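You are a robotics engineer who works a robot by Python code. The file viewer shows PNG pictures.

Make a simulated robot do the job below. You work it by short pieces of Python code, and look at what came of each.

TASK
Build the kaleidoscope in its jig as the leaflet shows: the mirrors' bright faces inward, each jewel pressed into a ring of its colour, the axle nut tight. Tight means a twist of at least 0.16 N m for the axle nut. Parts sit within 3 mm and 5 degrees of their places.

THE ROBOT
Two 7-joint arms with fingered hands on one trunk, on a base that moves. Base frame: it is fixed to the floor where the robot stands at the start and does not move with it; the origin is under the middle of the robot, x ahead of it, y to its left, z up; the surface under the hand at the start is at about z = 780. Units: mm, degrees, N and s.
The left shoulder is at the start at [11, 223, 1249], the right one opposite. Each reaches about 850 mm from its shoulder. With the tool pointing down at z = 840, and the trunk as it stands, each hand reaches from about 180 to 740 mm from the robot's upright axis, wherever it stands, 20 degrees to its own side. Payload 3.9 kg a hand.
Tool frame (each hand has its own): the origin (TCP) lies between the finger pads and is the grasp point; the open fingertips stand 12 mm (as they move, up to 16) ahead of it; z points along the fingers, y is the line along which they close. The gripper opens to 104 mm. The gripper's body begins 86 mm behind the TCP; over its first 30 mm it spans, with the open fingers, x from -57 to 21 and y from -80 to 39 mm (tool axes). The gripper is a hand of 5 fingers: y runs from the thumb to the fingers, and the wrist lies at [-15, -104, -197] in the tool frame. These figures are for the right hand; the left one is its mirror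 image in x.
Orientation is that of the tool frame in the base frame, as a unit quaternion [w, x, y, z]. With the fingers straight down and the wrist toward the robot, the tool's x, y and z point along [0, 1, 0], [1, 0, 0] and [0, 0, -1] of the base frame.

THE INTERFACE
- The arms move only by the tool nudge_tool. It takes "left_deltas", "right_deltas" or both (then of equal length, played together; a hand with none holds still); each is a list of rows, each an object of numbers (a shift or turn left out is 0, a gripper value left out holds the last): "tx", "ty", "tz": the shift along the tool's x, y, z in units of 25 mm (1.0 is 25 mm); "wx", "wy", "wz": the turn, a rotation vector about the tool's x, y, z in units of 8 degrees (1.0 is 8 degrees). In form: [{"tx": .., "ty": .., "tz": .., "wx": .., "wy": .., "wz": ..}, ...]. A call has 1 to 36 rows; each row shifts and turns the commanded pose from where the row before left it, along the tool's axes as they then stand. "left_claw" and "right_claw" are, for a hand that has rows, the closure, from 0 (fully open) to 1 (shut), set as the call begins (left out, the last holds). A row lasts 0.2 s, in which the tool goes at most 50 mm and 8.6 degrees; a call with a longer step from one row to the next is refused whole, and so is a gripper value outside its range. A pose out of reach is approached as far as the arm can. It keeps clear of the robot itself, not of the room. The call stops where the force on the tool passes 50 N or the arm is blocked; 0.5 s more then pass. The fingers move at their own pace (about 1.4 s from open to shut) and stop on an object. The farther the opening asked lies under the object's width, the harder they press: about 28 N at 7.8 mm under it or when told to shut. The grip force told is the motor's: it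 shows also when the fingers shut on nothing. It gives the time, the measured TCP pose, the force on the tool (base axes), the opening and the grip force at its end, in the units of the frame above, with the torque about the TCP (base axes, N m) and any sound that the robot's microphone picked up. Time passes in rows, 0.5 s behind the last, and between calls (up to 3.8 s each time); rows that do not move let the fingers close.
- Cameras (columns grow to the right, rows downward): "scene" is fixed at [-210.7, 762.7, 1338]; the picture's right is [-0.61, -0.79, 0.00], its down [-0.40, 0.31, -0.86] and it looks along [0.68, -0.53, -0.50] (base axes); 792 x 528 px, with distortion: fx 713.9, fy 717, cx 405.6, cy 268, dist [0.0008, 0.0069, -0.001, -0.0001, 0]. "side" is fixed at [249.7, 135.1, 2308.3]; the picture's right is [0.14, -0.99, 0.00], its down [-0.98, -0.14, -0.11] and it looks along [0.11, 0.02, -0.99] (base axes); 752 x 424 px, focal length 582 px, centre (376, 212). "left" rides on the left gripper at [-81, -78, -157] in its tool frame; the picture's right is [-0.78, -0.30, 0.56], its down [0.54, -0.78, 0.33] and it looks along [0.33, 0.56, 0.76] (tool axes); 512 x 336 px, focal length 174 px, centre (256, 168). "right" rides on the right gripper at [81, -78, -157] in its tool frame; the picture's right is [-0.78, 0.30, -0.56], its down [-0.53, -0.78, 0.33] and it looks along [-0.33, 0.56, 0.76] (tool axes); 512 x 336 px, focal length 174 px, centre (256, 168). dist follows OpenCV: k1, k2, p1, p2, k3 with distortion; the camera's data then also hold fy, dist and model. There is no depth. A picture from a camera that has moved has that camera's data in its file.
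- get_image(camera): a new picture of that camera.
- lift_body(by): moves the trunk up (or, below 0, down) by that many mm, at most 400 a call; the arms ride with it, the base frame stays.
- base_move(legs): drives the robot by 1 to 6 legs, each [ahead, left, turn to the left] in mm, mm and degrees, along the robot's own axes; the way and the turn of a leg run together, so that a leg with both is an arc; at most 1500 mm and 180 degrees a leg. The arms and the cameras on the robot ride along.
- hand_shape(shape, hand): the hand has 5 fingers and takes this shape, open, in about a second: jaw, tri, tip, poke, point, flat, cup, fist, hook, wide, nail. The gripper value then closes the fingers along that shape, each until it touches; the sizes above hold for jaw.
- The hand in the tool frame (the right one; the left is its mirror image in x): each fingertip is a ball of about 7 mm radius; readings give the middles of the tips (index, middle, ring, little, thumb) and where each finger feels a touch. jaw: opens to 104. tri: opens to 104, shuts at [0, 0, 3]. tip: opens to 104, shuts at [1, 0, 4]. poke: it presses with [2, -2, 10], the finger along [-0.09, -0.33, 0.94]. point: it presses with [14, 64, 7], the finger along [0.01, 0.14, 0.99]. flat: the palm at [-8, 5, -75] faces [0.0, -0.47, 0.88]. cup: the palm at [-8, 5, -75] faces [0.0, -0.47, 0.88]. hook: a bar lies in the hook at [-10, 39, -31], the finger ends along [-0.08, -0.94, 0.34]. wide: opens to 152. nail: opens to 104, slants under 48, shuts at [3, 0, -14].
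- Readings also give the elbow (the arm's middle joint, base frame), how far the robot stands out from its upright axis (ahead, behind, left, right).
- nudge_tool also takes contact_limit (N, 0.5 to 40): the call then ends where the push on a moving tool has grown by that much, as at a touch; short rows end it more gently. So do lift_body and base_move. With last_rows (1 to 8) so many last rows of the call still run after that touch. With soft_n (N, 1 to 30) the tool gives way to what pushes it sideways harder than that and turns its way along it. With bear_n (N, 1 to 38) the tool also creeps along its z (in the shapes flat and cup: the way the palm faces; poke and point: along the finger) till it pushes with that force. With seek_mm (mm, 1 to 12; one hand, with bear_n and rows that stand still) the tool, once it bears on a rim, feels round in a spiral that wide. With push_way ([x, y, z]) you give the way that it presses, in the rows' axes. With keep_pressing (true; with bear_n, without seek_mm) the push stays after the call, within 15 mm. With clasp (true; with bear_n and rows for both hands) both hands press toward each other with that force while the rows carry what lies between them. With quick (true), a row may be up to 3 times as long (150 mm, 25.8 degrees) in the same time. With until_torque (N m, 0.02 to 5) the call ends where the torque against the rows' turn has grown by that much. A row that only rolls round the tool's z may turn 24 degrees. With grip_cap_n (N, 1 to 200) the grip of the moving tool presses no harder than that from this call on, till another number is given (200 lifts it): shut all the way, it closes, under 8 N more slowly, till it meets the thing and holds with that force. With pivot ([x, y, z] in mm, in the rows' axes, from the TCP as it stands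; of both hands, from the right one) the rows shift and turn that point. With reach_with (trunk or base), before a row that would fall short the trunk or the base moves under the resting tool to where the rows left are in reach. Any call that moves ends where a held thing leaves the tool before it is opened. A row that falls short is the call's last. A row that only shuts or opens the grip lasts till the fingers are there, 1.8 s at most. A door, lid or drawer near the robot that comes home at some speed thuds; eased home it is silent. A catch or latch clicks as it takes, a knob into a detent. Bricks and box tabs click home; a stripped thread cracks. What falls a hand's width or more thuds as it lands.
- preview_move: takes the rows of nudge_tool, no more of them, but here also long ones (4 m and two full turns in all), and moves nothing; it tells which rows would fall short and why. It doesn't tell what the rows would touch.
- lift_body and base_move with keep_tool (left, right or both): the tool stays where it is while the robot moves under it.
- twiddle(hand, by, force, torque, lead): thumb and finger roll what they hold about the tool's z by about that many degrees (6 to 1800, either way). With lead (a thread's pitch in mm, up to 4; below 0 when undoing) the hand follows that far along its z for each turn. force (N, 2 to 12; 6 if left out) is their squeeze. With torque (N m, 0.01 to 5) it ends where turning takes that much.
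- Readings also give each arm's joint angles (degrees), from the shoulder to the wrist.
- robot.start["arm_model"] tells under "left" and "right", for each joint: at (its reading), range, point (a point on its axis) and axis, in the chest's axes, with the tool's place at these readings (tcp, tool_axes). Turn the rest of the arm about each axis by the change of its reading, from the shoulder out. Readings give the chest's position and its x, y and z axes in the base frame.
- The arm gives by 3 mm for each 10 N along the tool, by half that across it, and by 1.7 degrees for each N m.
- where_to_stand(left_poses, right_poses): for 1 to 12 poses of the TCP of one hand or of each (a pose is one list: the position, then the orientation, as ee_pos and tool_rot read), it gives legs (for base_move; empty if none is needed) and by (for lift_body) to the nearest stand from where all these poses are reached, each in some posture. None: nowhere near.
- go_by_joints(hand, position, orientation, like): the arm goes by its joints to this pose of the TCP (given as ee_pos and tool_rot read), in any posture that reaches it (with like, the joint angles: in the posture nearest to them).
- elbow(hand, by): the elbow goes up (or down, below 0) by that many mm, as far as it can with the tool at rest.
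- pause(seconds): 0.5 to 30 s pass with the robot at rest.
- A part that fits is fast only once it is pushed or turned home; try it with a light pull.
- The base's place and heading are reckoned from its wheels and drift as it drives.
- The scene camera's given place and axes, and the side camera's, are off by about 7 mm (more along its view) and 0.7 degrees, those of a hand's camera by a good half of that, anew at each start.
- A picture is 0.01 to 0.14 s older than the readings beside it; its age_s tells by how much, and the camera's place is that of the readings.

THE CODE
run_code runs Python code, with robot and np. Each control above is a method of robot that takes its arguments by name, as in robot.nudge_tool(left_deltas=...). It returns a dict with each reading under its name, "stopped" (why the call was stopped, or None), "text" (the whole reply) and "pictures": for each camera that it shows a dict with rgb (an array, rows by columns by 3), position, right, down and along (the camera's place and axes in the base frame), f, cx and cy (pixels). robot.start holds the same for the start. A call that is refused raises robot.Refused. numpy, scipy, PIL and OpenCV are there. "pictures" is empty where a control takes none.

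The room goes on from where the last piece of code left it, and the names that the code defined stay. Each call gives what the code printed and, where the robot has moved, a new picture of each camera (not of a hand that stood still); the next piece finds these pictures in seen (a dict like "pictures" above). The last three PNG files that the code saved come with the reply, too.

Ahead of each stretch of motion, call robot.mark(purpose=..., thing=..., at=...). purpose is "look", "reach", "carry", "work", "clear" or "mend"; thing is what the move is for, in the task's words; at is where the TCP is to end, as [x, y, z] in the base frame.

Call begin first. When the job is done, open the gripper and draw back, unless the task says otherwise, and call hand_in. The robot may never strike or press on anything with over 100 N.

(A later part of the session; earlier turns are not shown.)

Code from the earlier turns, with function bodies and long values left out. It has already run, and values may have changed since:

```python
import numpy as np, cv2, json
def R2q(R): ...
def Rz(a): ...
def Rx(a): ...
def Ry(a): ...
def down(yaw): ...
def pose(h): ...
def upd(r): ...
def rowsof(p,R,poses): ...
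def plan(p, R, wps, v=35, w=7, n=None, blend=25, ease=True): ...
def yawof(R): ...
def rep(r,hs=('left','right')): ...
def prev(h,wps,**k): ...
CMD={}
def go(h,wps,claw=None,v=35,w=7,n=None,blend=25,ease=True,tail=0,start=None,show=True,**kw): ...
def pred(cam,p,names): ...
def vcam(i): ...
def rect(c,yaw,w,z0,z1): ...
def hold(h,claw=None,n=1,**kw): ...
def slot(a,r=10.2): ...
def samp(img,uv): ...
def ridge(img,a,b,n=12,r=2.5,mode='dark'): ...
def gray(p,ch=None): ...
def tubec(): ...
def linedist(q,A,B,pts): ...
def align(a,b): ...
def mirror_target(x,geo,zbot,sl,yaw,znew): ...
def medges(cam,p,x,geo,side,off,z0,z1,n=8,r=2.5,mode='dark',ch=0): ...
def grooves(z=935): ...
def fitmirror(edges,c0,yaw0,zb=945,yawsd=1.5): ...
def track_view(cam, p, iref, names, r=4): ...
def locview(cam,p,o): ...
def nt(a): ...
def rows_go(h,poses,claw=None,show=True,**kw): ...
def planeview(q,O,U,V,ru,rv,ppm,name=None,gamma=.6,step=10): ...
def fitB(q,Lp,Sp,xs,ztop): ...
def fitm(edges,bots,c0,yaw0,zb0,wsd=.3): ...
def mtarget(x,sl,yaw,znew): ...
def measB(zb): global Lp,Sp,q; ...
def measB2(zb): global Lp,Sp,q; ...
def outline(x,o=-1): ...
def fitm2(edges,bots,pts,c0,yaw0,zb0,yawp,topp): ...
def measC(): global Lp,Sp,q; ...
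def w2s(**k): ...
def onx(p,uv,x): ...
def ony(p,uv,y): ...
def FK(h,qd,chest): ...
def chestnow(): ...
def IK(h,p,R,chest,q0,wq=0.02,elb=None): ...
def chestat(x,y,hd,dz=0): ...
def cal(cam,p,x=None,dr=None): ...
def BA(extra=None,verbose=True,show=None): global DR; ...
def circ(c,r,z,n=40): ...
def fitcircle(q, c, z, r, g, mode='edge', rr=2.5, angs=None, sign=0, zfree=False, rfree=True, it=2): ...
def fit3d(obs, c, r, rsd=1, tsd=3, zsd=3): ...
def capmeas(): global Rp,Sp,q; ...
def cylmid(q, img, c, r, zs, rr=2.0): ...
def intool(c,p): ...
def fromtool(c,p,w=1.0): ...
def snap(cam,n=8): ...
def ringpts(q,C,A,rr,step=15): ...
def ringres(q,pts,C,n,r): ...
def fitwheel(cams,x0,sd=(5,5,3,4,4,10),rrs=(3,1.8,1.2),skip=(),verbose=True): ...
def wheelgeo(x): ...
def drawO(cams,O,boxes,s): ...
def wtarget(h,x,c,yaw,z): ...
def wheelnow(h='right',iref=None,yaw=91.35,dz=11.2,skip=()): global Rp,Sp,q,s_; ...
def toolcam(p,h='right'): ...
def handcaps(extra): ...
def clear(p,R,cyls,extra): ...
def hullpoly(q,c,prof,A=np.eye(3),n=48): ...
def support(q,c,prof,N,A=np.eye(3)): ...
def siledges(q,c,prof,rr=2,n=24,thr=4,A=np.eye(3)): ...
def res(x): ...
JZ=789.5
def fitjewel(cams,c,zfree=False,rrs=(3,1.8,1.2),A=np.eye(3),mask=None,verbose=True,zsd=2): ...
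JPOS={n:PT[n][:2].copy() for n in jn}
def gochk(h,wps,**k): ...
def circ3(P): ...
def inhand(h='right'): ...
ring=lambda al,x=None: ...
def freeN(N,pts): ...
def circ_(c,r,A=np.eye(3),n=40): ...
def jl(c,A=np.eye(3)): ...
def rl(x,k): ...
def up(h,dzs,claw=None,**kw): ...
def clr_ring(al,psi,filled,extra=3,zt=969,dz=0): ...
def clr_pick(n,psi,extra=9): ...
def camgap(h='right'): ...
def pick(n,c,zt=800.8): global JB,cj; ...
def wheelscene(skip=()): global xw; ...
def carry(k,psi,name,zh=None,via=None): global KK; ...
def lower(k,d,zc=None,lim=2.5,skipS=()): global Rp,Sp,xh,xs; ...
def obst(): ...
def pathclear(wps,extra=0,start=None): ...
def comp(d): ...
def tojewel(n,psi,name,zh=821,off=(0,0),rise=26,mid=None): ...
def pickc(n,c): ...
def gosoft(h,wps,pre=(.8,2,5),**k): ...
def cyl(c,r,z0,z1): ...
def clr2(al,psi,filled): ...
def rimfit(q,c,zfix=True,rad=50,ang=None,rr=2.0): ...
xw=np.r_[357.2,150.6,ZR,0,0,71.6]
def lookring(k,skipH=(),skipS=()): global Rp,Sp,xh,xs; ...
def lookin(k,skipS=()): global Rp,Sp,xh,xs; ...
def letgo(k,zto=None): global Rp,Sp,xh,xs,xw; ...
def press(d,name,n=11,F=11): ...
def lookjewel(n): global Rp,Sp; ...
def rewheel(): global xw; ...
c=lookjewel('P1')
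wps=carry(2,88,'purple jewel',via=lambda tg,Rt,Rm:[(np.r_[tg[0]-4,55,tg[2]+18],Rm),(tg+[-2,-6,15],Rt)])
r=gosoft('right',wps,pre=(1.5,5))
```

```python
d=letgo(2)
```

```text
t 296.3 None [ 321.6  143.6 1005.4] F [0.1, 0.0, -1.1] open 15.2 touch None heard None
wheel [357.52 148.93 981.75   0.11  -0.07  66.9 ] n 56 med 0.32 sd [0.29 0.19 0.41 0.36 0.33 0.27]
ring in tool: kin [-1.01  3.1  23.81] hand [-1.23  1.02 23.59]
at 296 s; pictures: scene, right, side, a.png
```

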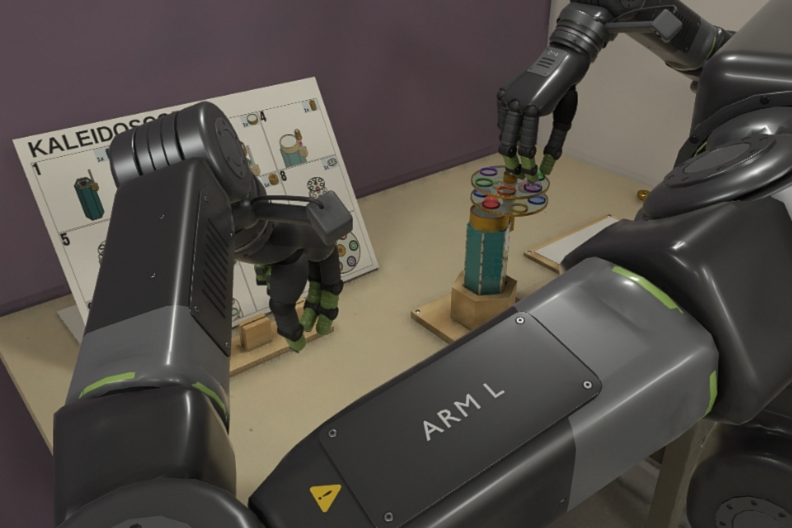

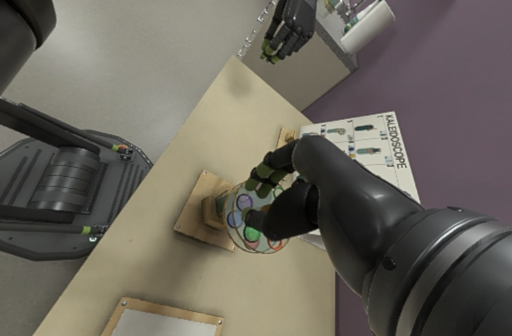

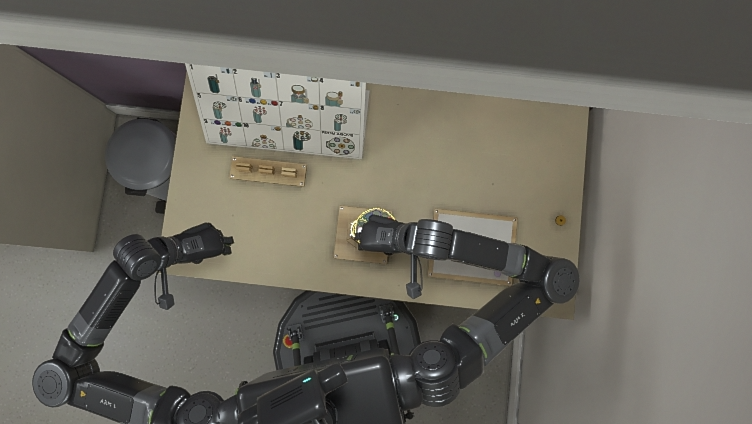

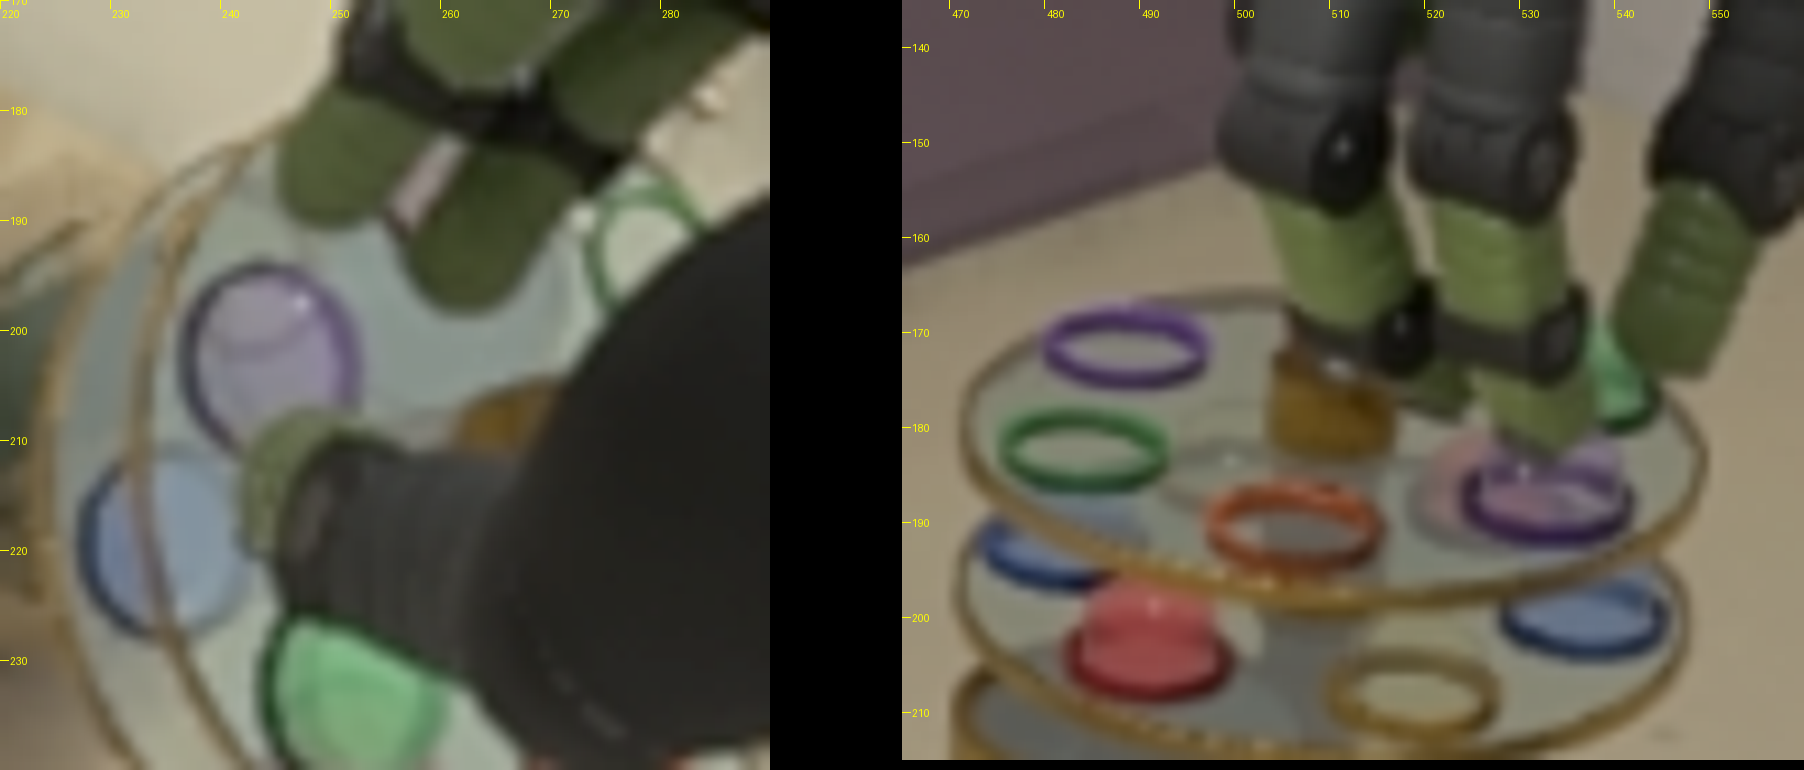

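```python
r=press([-.9,.3],'purple jewel')
```

```text
299.0 None [323.  144.3 998.9] F [-0.6, -0.3, 10.7] [None, [-4.5, -0.2, 7.2], None, None, [0.3, -3.1, 7.1]] HEARD snap
at 299 s; pictures: scene, right, side, a.png
```

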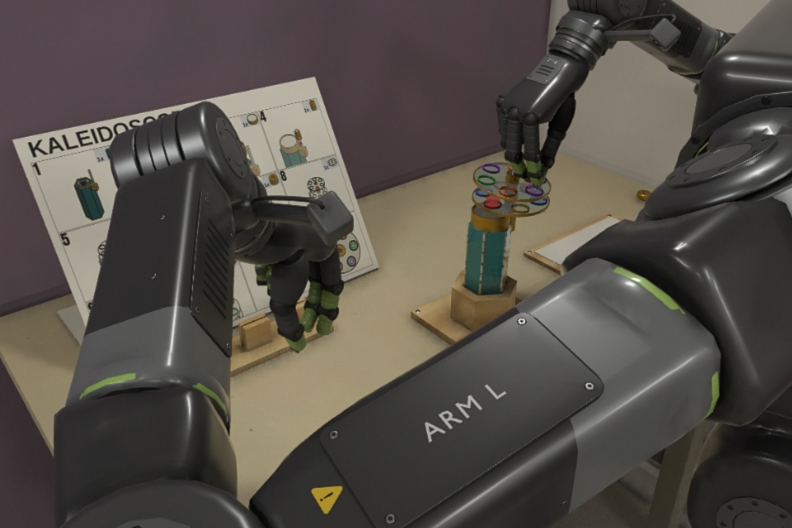

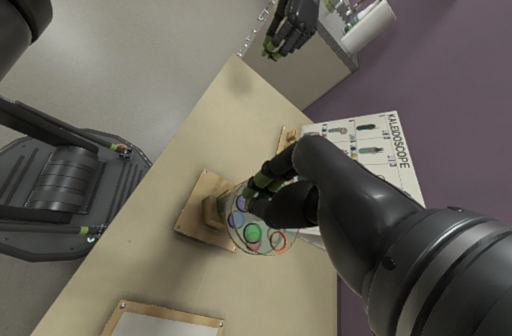

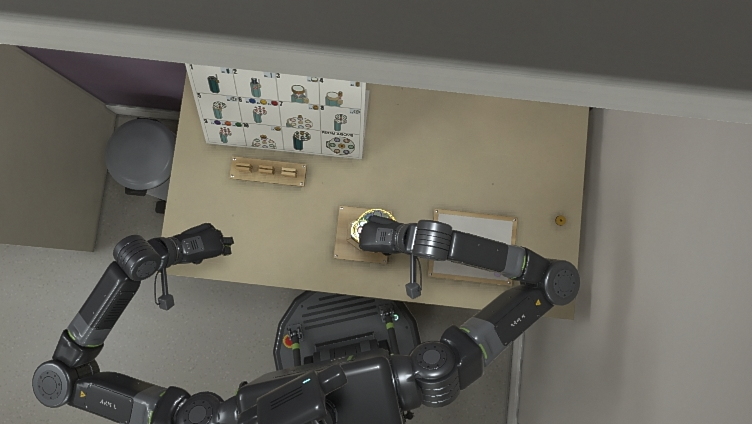

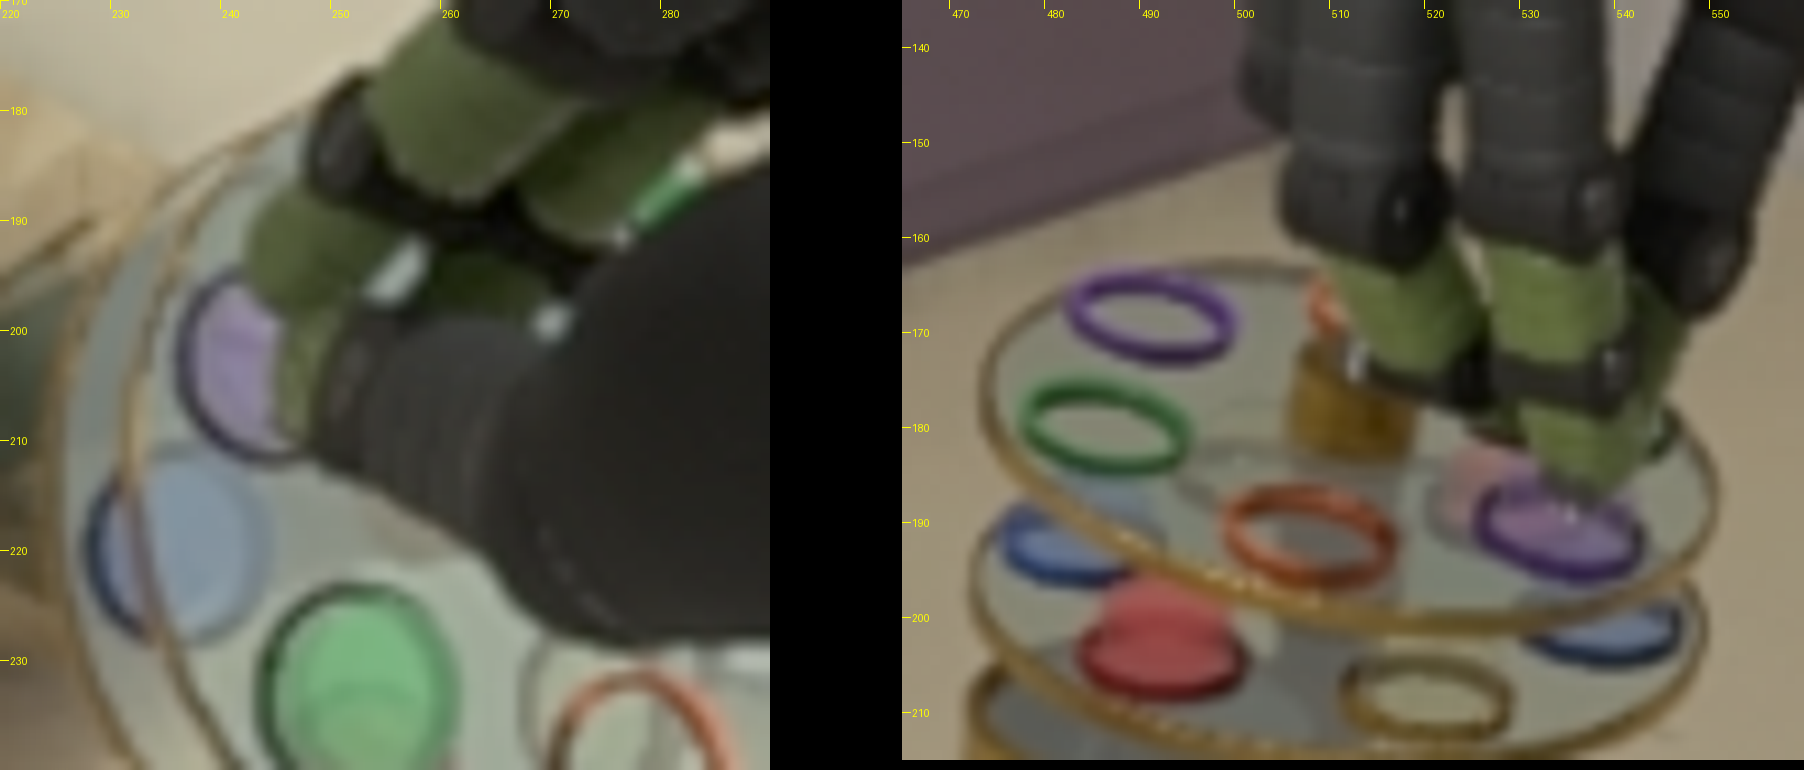

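```python
xw[5]=67
wps=tojewel('O2',64,'orange jewel',off=(-3,0),rise=28)
assert pathclear(wps,extra=5.5)>3
FILLED=[3,2]
r=gochk('right',wps,claw=.81,v=34,w=6.5,blend=20)
c=lookjewel('O2'); rewheel()
```

```text
min clearance 7.5 at [ 322.8  144.3 1000.8]
rows 15 err [-1.96 -0.92 -5.4 ] rot err [-0.53  0.24 -0.24]
t 303.1 stopped: None {"right joints allow a turn about the tool's z of": [70.0, -160.0]}
  right [ 378.1 -145.9  815.6] yaw 63.8 z [-0.004, -0.009, -1.0] F [-0.2, -0.1, -0.3] M [0.0, 0.01, -0.05] open 21.2 grip 0.1 
    q [53.2, 108.0, -91.7, 111.7, 136.9, -28.6, -79.9] elbow [131.2, -322.1, 1215.8]
jewel [ 380.61 -145.65  789.5 ] n [20] med 0.53
map [ 379.58 -145.74] in tool [-2.13  1.6  26.09] map in tool [-1.25  1.06 26.09]
wheel [357.05 150.82 981.56  -0.06  -0.12  66.08] n 129 med 0.42 sd [0.29 0.31 0.17 0.15 0.16 0.26]
at 303 s; pictures: scene, right, side, a.png
```

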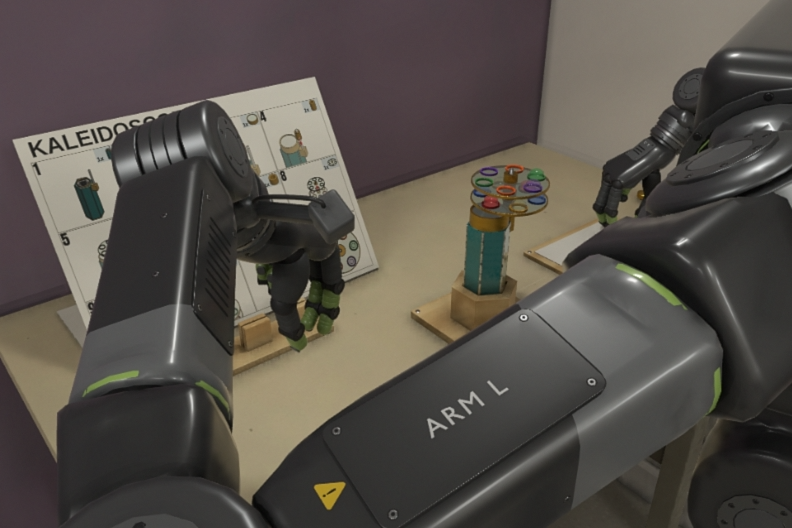

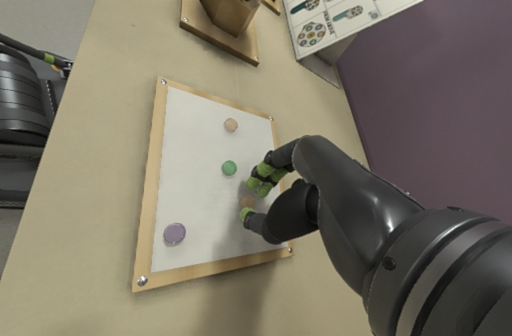

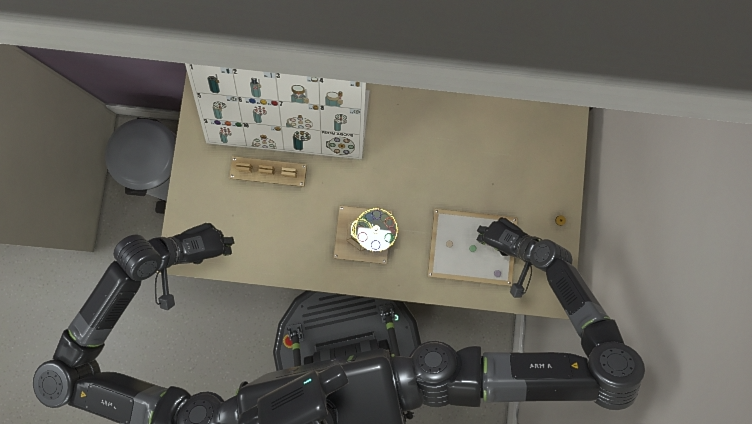

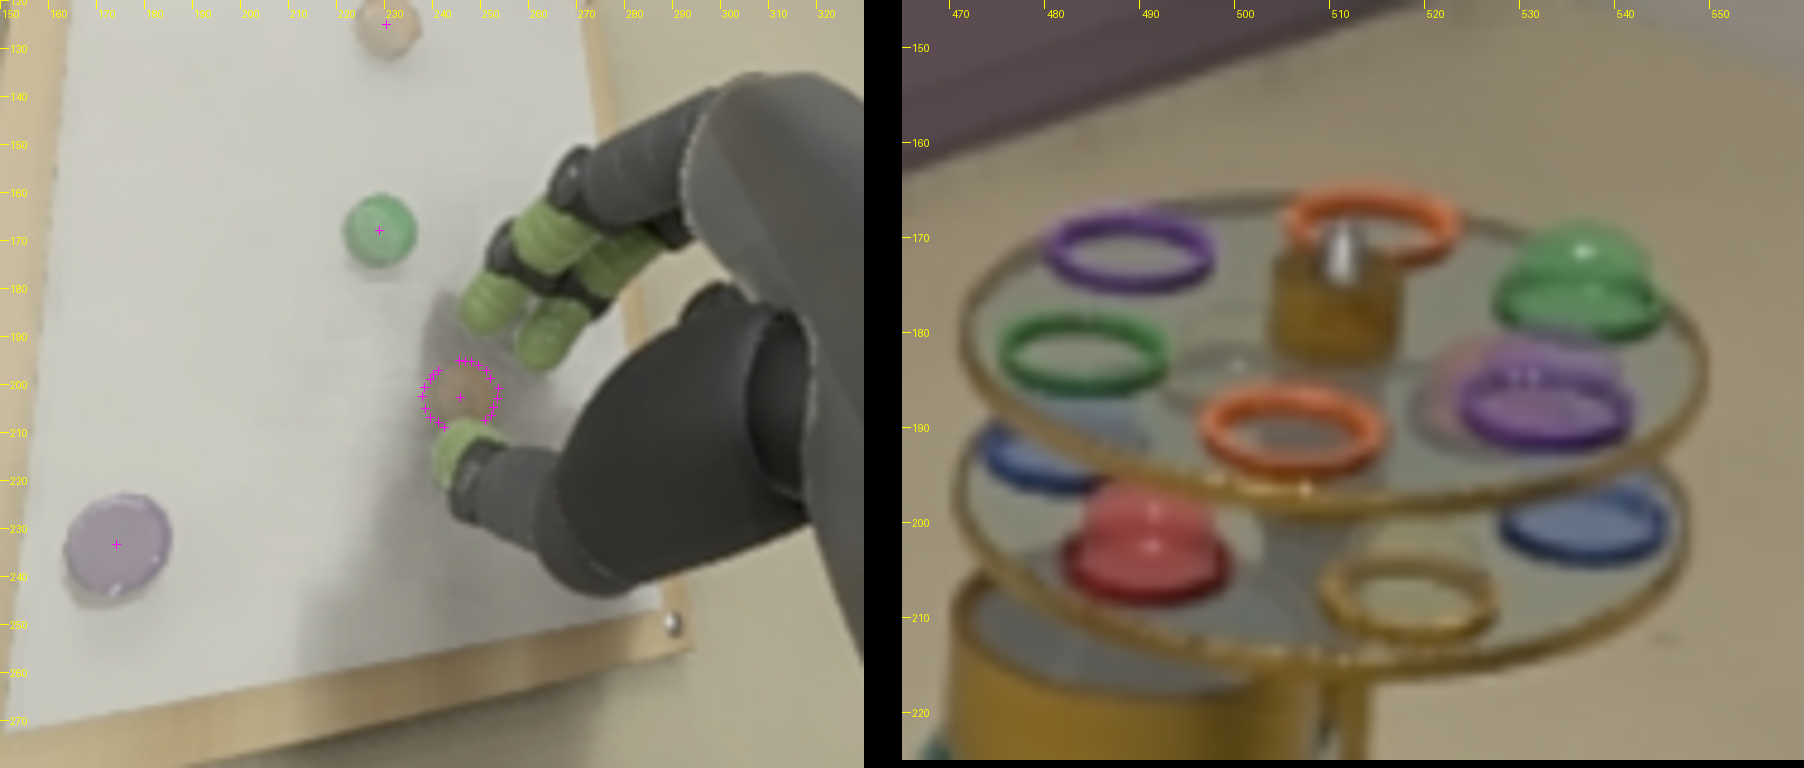

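```python
cc=(c*2+np.r_[JPOS['O2'],JZ])/3; cc[:2]+=.3*(pose('right')[0]-CMD['right'][0])[:2]
r=pick('O2',cc,zt=800.7)
```

```text
304.4 None [ 380.1 -146.1  800.5] want [ 380.16 -145.2 ] F [-0.2, 0.2, 1.1]
t 305.1 stopped: None {'left_mean force': [-0.2, 0.12, -0.11], 'right_mean force': [0.04, 0.24, 1.8], 'right_touch': [[4.9, 10.3, 8.9], [-4.1, 6.9, 4.1], None, None, [0.4, -12.7, 6.1]], "right joints allow a turn about the tool's z of": [60.0, -160.0]}
  right [ 380.2 -145.7  801. ] yaw 63.7 z [0.004, -0.001, -1.0] F [0.5, 0.5, 2.1] M [-0.01, 0.02, -0.01] open 12.0 grip 6.5 
    q [54.5, 105.9, -94.7, 109.8, 139.1, -27.3, -83.1] elbow [140.3, -320.5, 1203.8]
  tips [[8.6, 11.3, 3.9], [-9.1, 11.9, 4.5], [-25.7, -7.4, -56.4], [-35.6, -7.9, -61.1], [-0.3, -16.4, 2.4]]
tips circle [-0.68 -1.  ] 15.405556954052198
JB 11.5
jewel [ 380.2  -146.46  789.5 ] n [8] med 0.24
in tool [-0.29 -0.69 11.5 ]
at 305 s; pictures: scene, right, side, a.png
```

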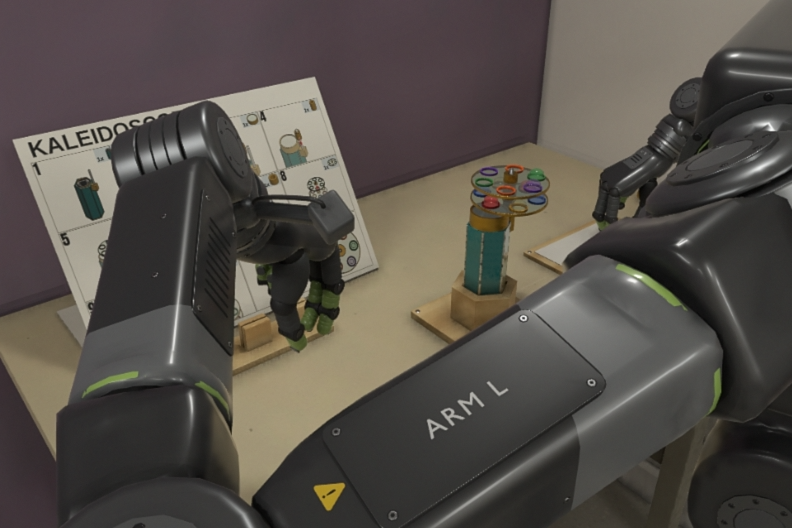

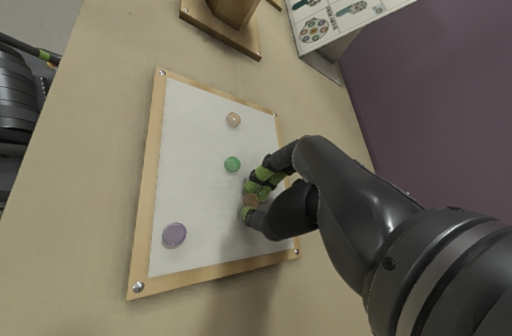

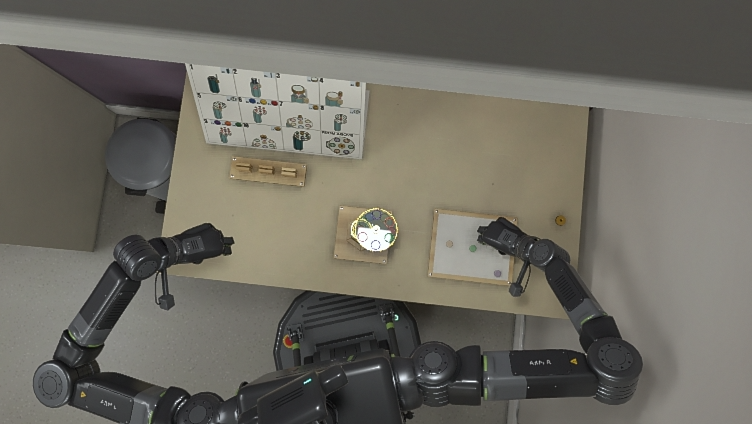

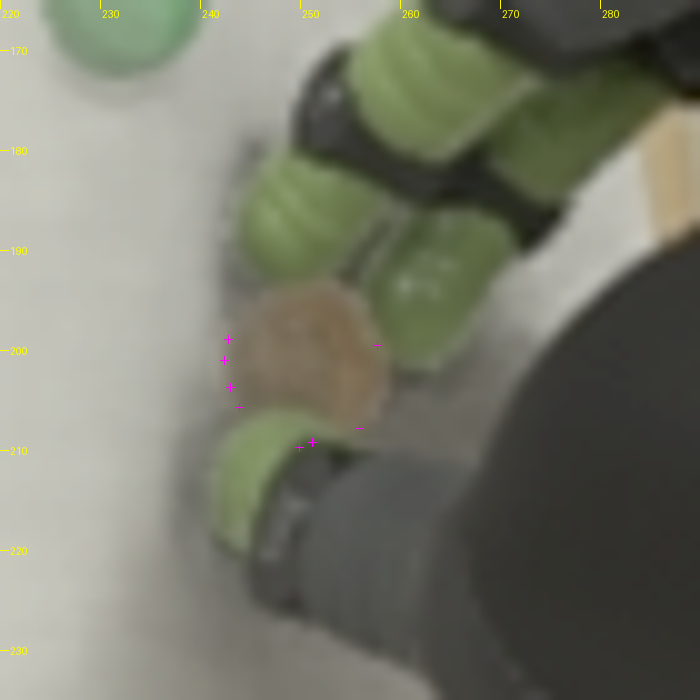

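```python
r=up('right',[.5,.3,0]); t=r['right_touch']; cj=inhand()-[0,.8]; print(r['right_gripper_force'])
ok=all(t[i] is not None and t[i][2]<6.3 for i in (0,1,4)); print(ok)
if ok:
    JB=11.8; print([(ps,round(float(clr2(xw[5]+240,ps,[xw[5]+180])),1)) for ps in range(50,75,4)])
    wps=carry(4,61,'orange jewel',via=lambda tg,Rt,Rm:[(np.r_[tg[0]+6,50,tg[2]+18],Rm),(tg+[2,-6,14],Rt)]); assert pathclear(wps)>5
    r=gosoft('right',wps,pre=(1.5,5)); print(r['right_touch'],camgap()); cj=inhand()-[0,.8]
    d=lookring(4)
```

```text
t 306.1 None [ 380.6 -146.1  801.1] F [0.5, 0.7, -0.3] open 12.0 touch [[5.5, 7.1, 3.7], [-4.8, 7.6, 3.3], None, None, [-0.8, -8.0, 3.7]] heard None
tips circle [0.04 0.73] 14.431011961973583
6.8
True
[(50, 8.9), (54, 8.9), (58, 7.7), (62, 6.5), (66, 5.4), (70, 4.3), (74, 3.3)]
min clearance 9.1 at [ 377.49  122.14 1001.  ]
err [-0.49 -0.44  2.  ]
t 310.9 stopped: None {'right_touch': [[5.4, 8.6, 4.1], [-6.2, 6.9, 4.1], None, None, [-1.4, -7.6, 2.8]], "right joints allow a turn about the tool's z of": [20.0, -210.0]}
  right [ 377.   121.7 1003. ] yaw 61.2 z [-0.001, 0.004, -1.0] F [0.4, 0.5, 0.3] M [0.02, -0.01, 0.01] open 12.5 grip 6.9 
    q [-17.0, 117.2, 19.3, 138.6, 90.9, -34.1, 23.4] elbow [247.1, -249.6, 1303.2]
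[[5.4, 8.6, 4.1], [-6.2, 6.9, 4.1], None, None, [-1.4, -7.6, 2.8]] 93.03826925802052
tips circle [1.53 0.2 ] 14.233941686039303
wheel [358.25 149.53 981.65  -1.09  -0.12  66.22] n 109 med 0.55 sd [0.19 0.14 0.35 0.45 0.28 0.16]
jewel [377.2  120.79 991.2 ] n [21] med 0.51
ring in tool: kin [-0.24  0.98 21.4 ] hand [-1.95  0.5  21.01]  jewel in tool: tips [ 1.53 -0.1 ] hand [-0.65 -0.74 11.79]
at 311 s; pictures: scene, right, side, a.png
```

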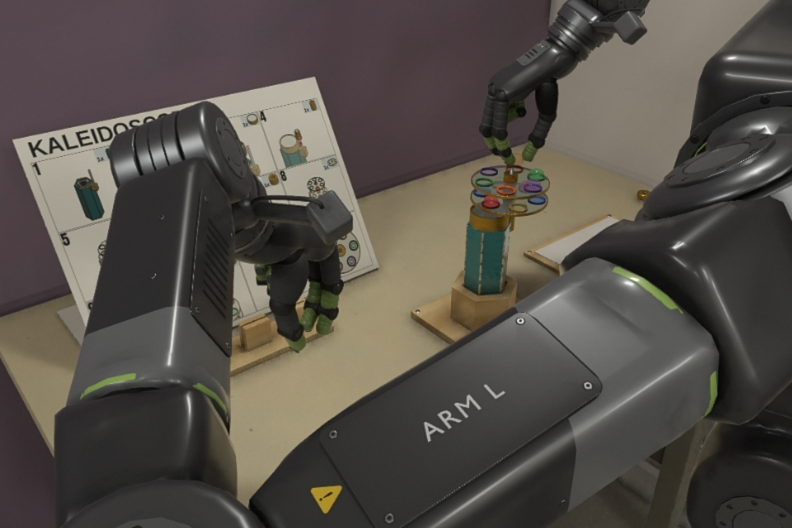

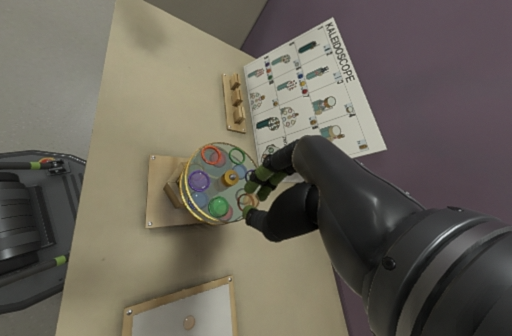

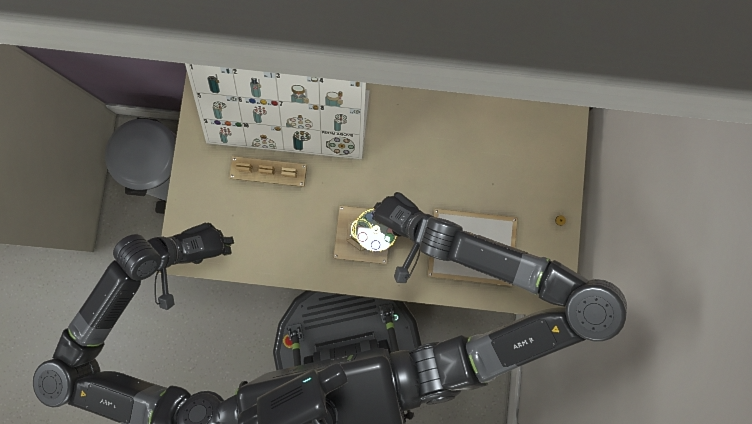

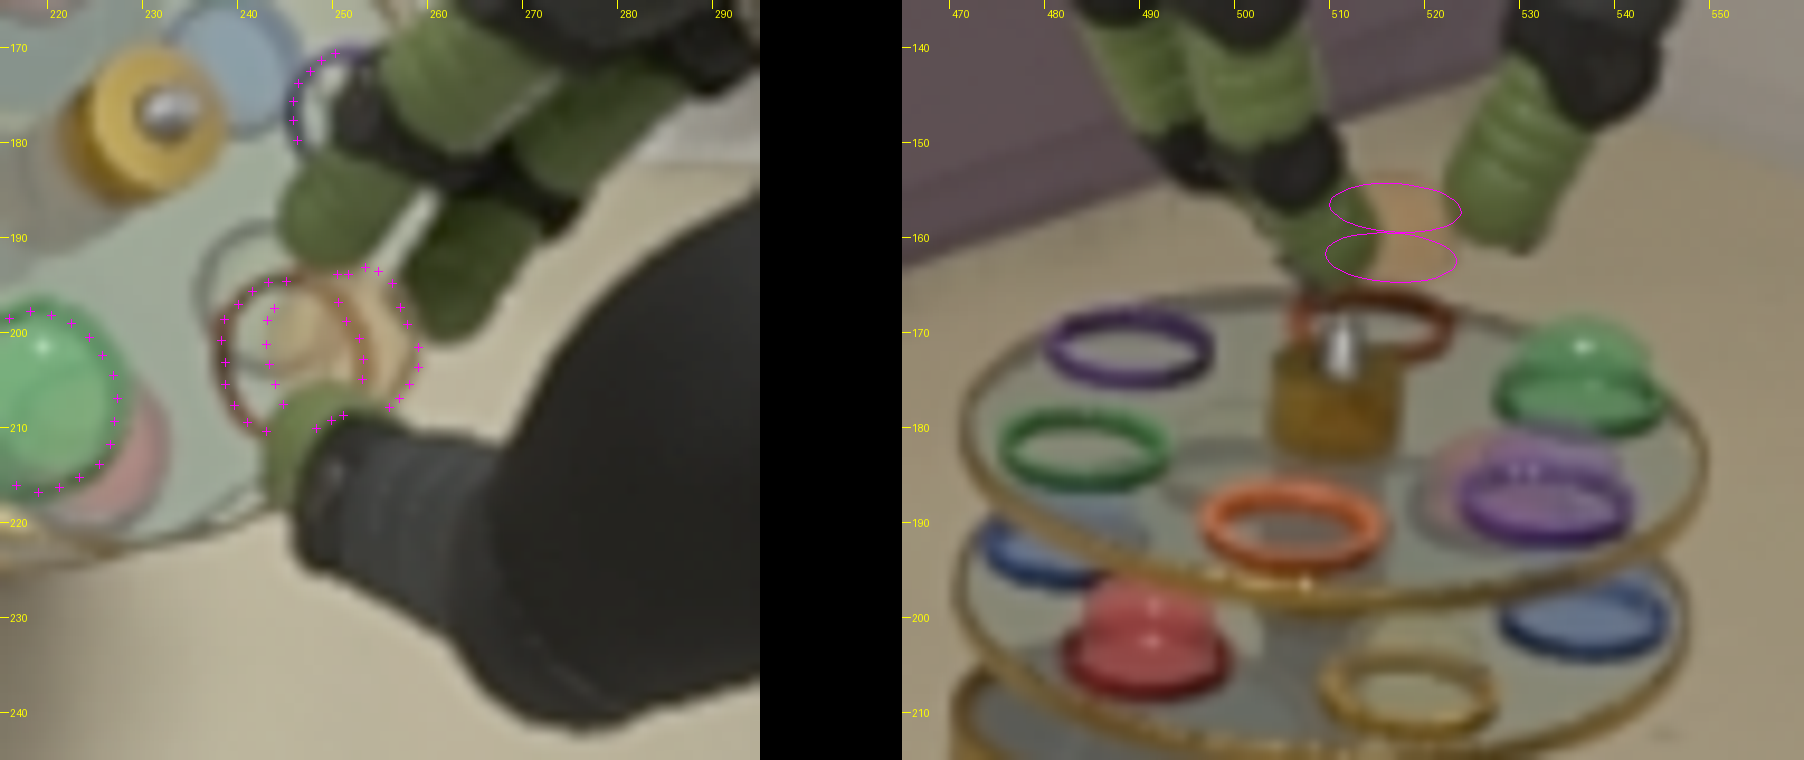

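```python
cj=np.array([0.,.2])
lower(4,comp([-1.1,1.3]))
```

```text
shift [-0.94  0.87]
312.8 stopped in row 6 (right hand): the force on the tool changed by as much as was asked; the commanded pose now lies on the row's line, as far along as the tool got [378.1 121.1 990.8] want [378.25 122.01] F [0.4, -0.6, 1.1] [[5.7, 6.9, 3.8], [-6.7, 7.0, 5.9], None, None, [-0.7, -7.8, 4.0]] None
wheel [357.1  149.52 981.31   2.29  -3.42  67.23] n 110 med 0.60 sd [0.24 0.18 0.45 0.43 0.37 0.17]
ring in tool: kin [ 0.84  1.69 11.23] hand [ 0.16  0.57 12.  ] jewel [0.  0.2] 11.8
at 313 s; pictures: scene, right, side, a.png
```

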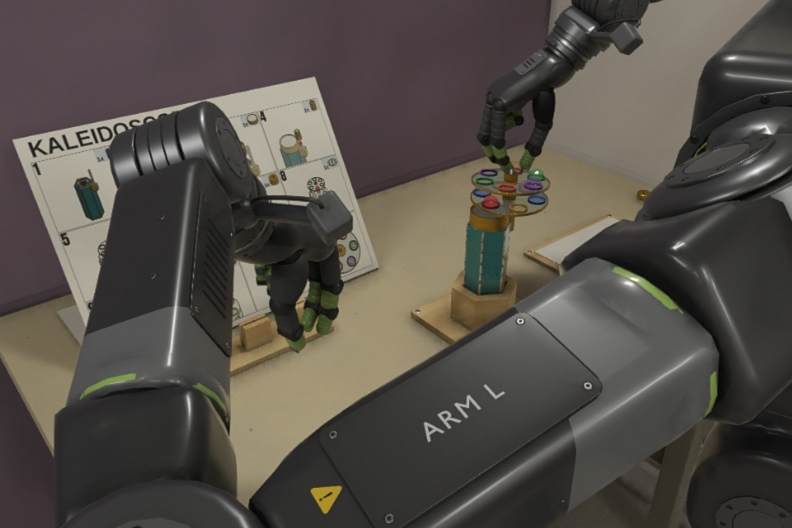

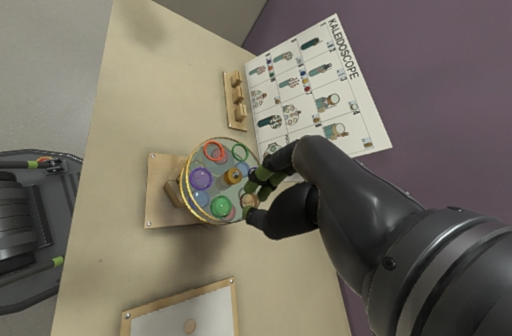

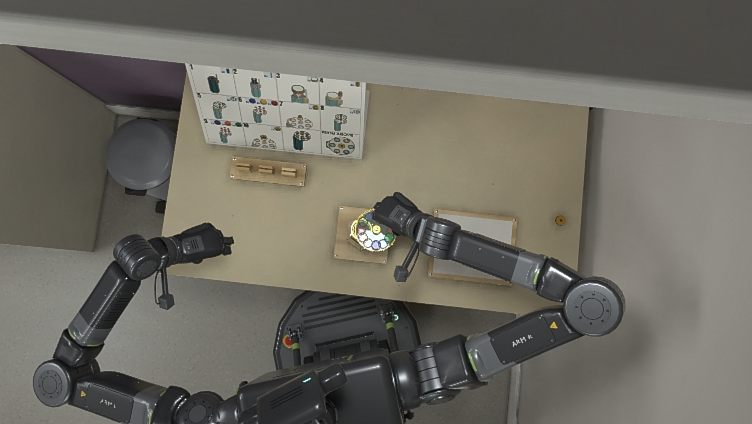

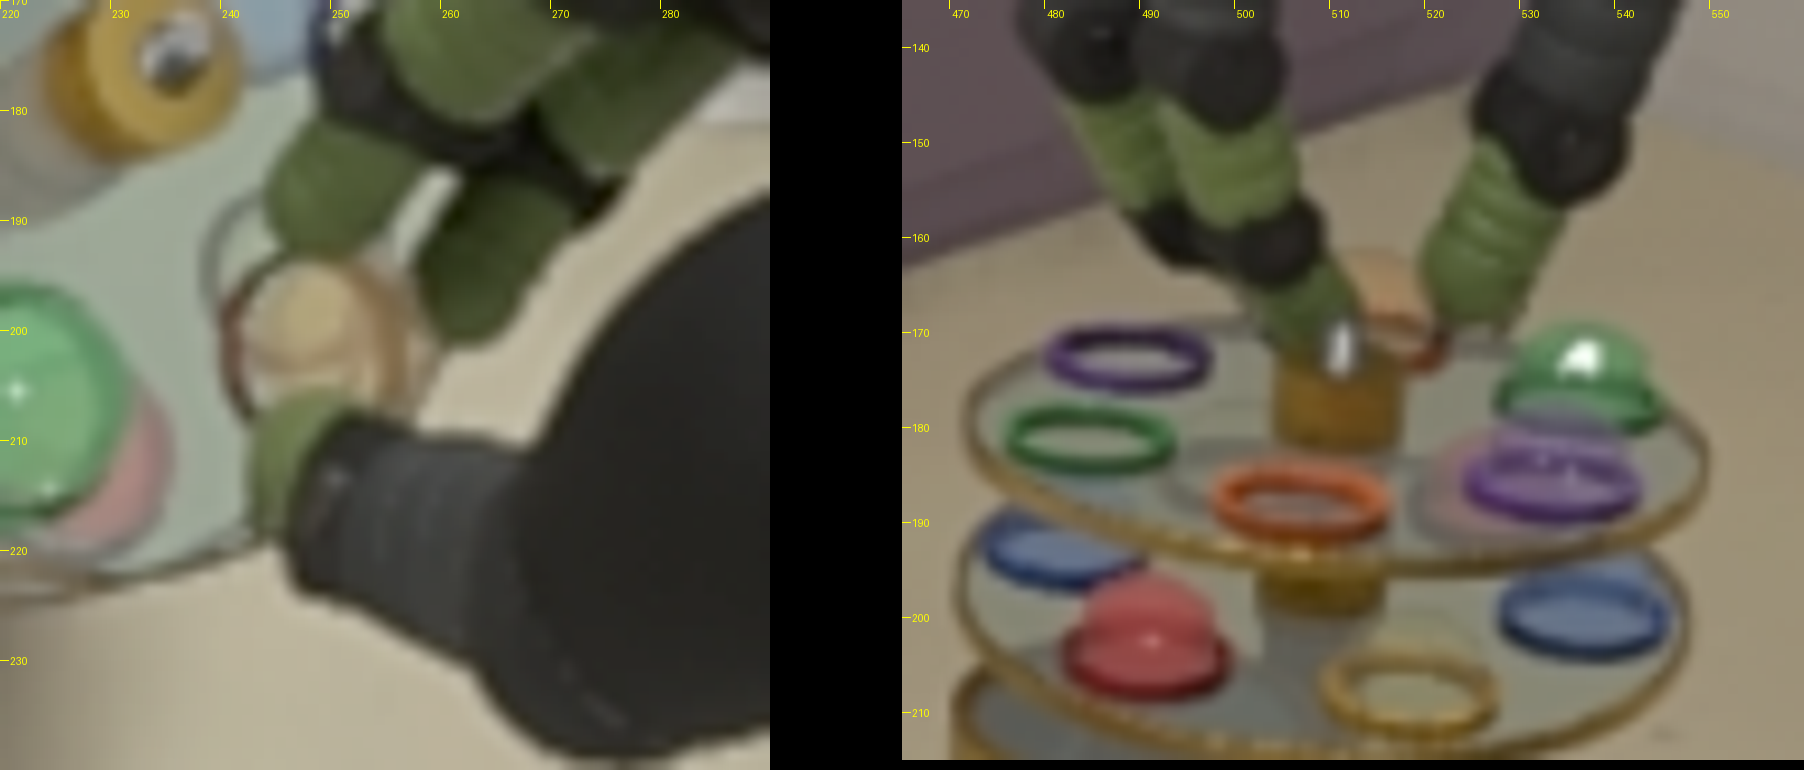

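```python
d=letgo(4)
```

```text
t 314.7 None [ 378.   122.6 1006.8] F [0.2, -0.2, -0.8] open 15.7 touch None heard None
wheel [357.6  150.58 981.71  -1.23  -0.37  68.9 ] n 117 med 0.56 sd [0.19 0.14 0.37 0.45 0.4  0.17]
ring in tool: kin [-0.5   1.27 25.2 ] hand [-1.1   1.33 24.8 ]
at 315 s; pictures: scene, right, side, a.png
```

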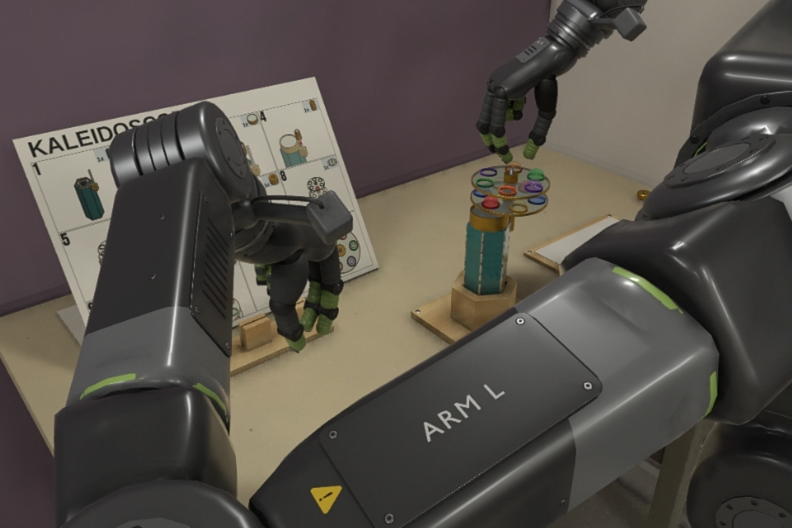

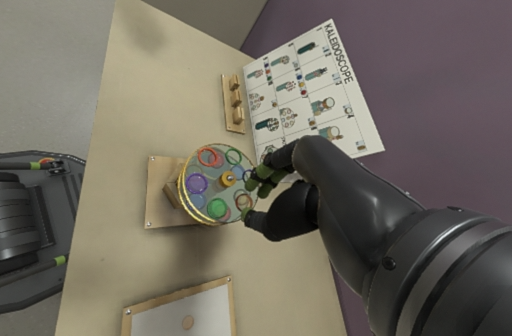

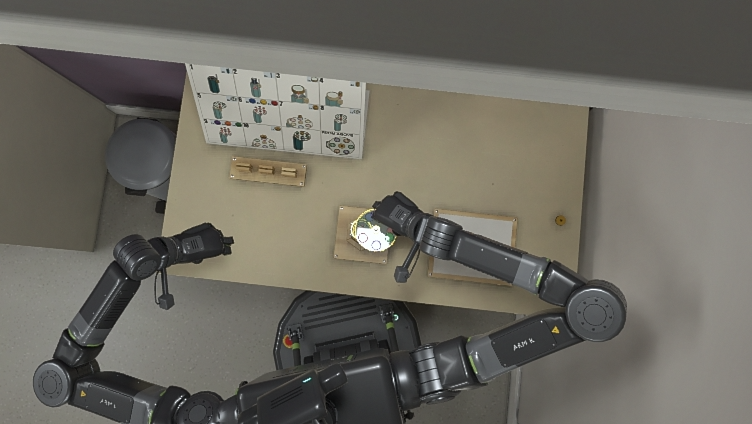

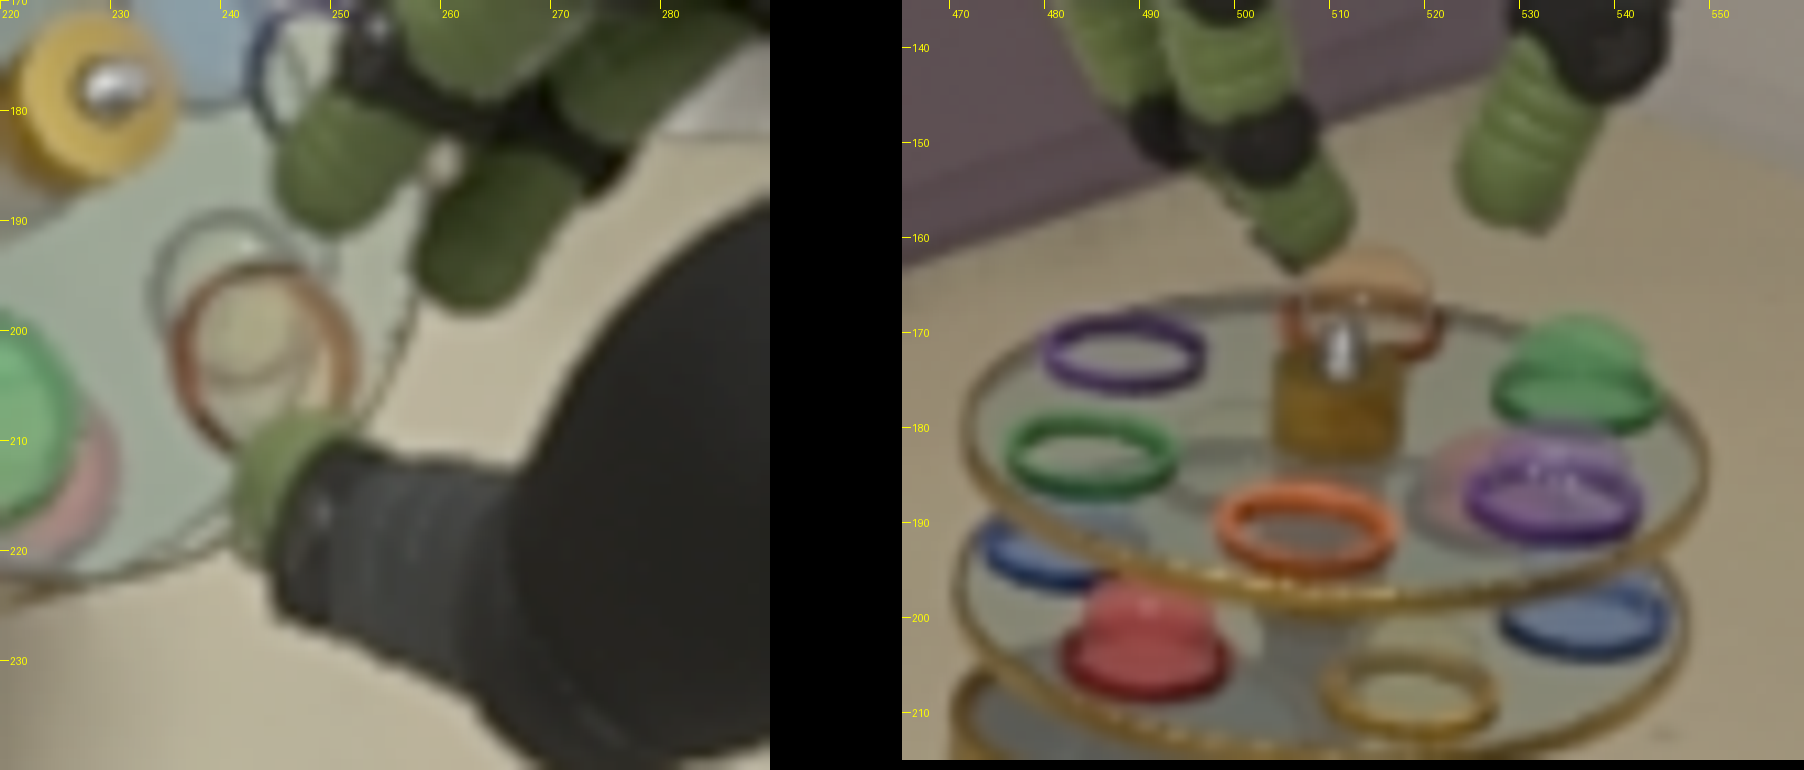

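```python
r=press([-.9,1.5],'orange jewel')
```

```text
317.0 None [380.2 122.6 998.5] F [0.9, -1.8, 9.8] [None, [-4.7, -0.6, 6.5], None, None, [-0.8, -3.4, 7.8]] HEARD snap
at 317 s; pictures: scene, right, side, a.png
```

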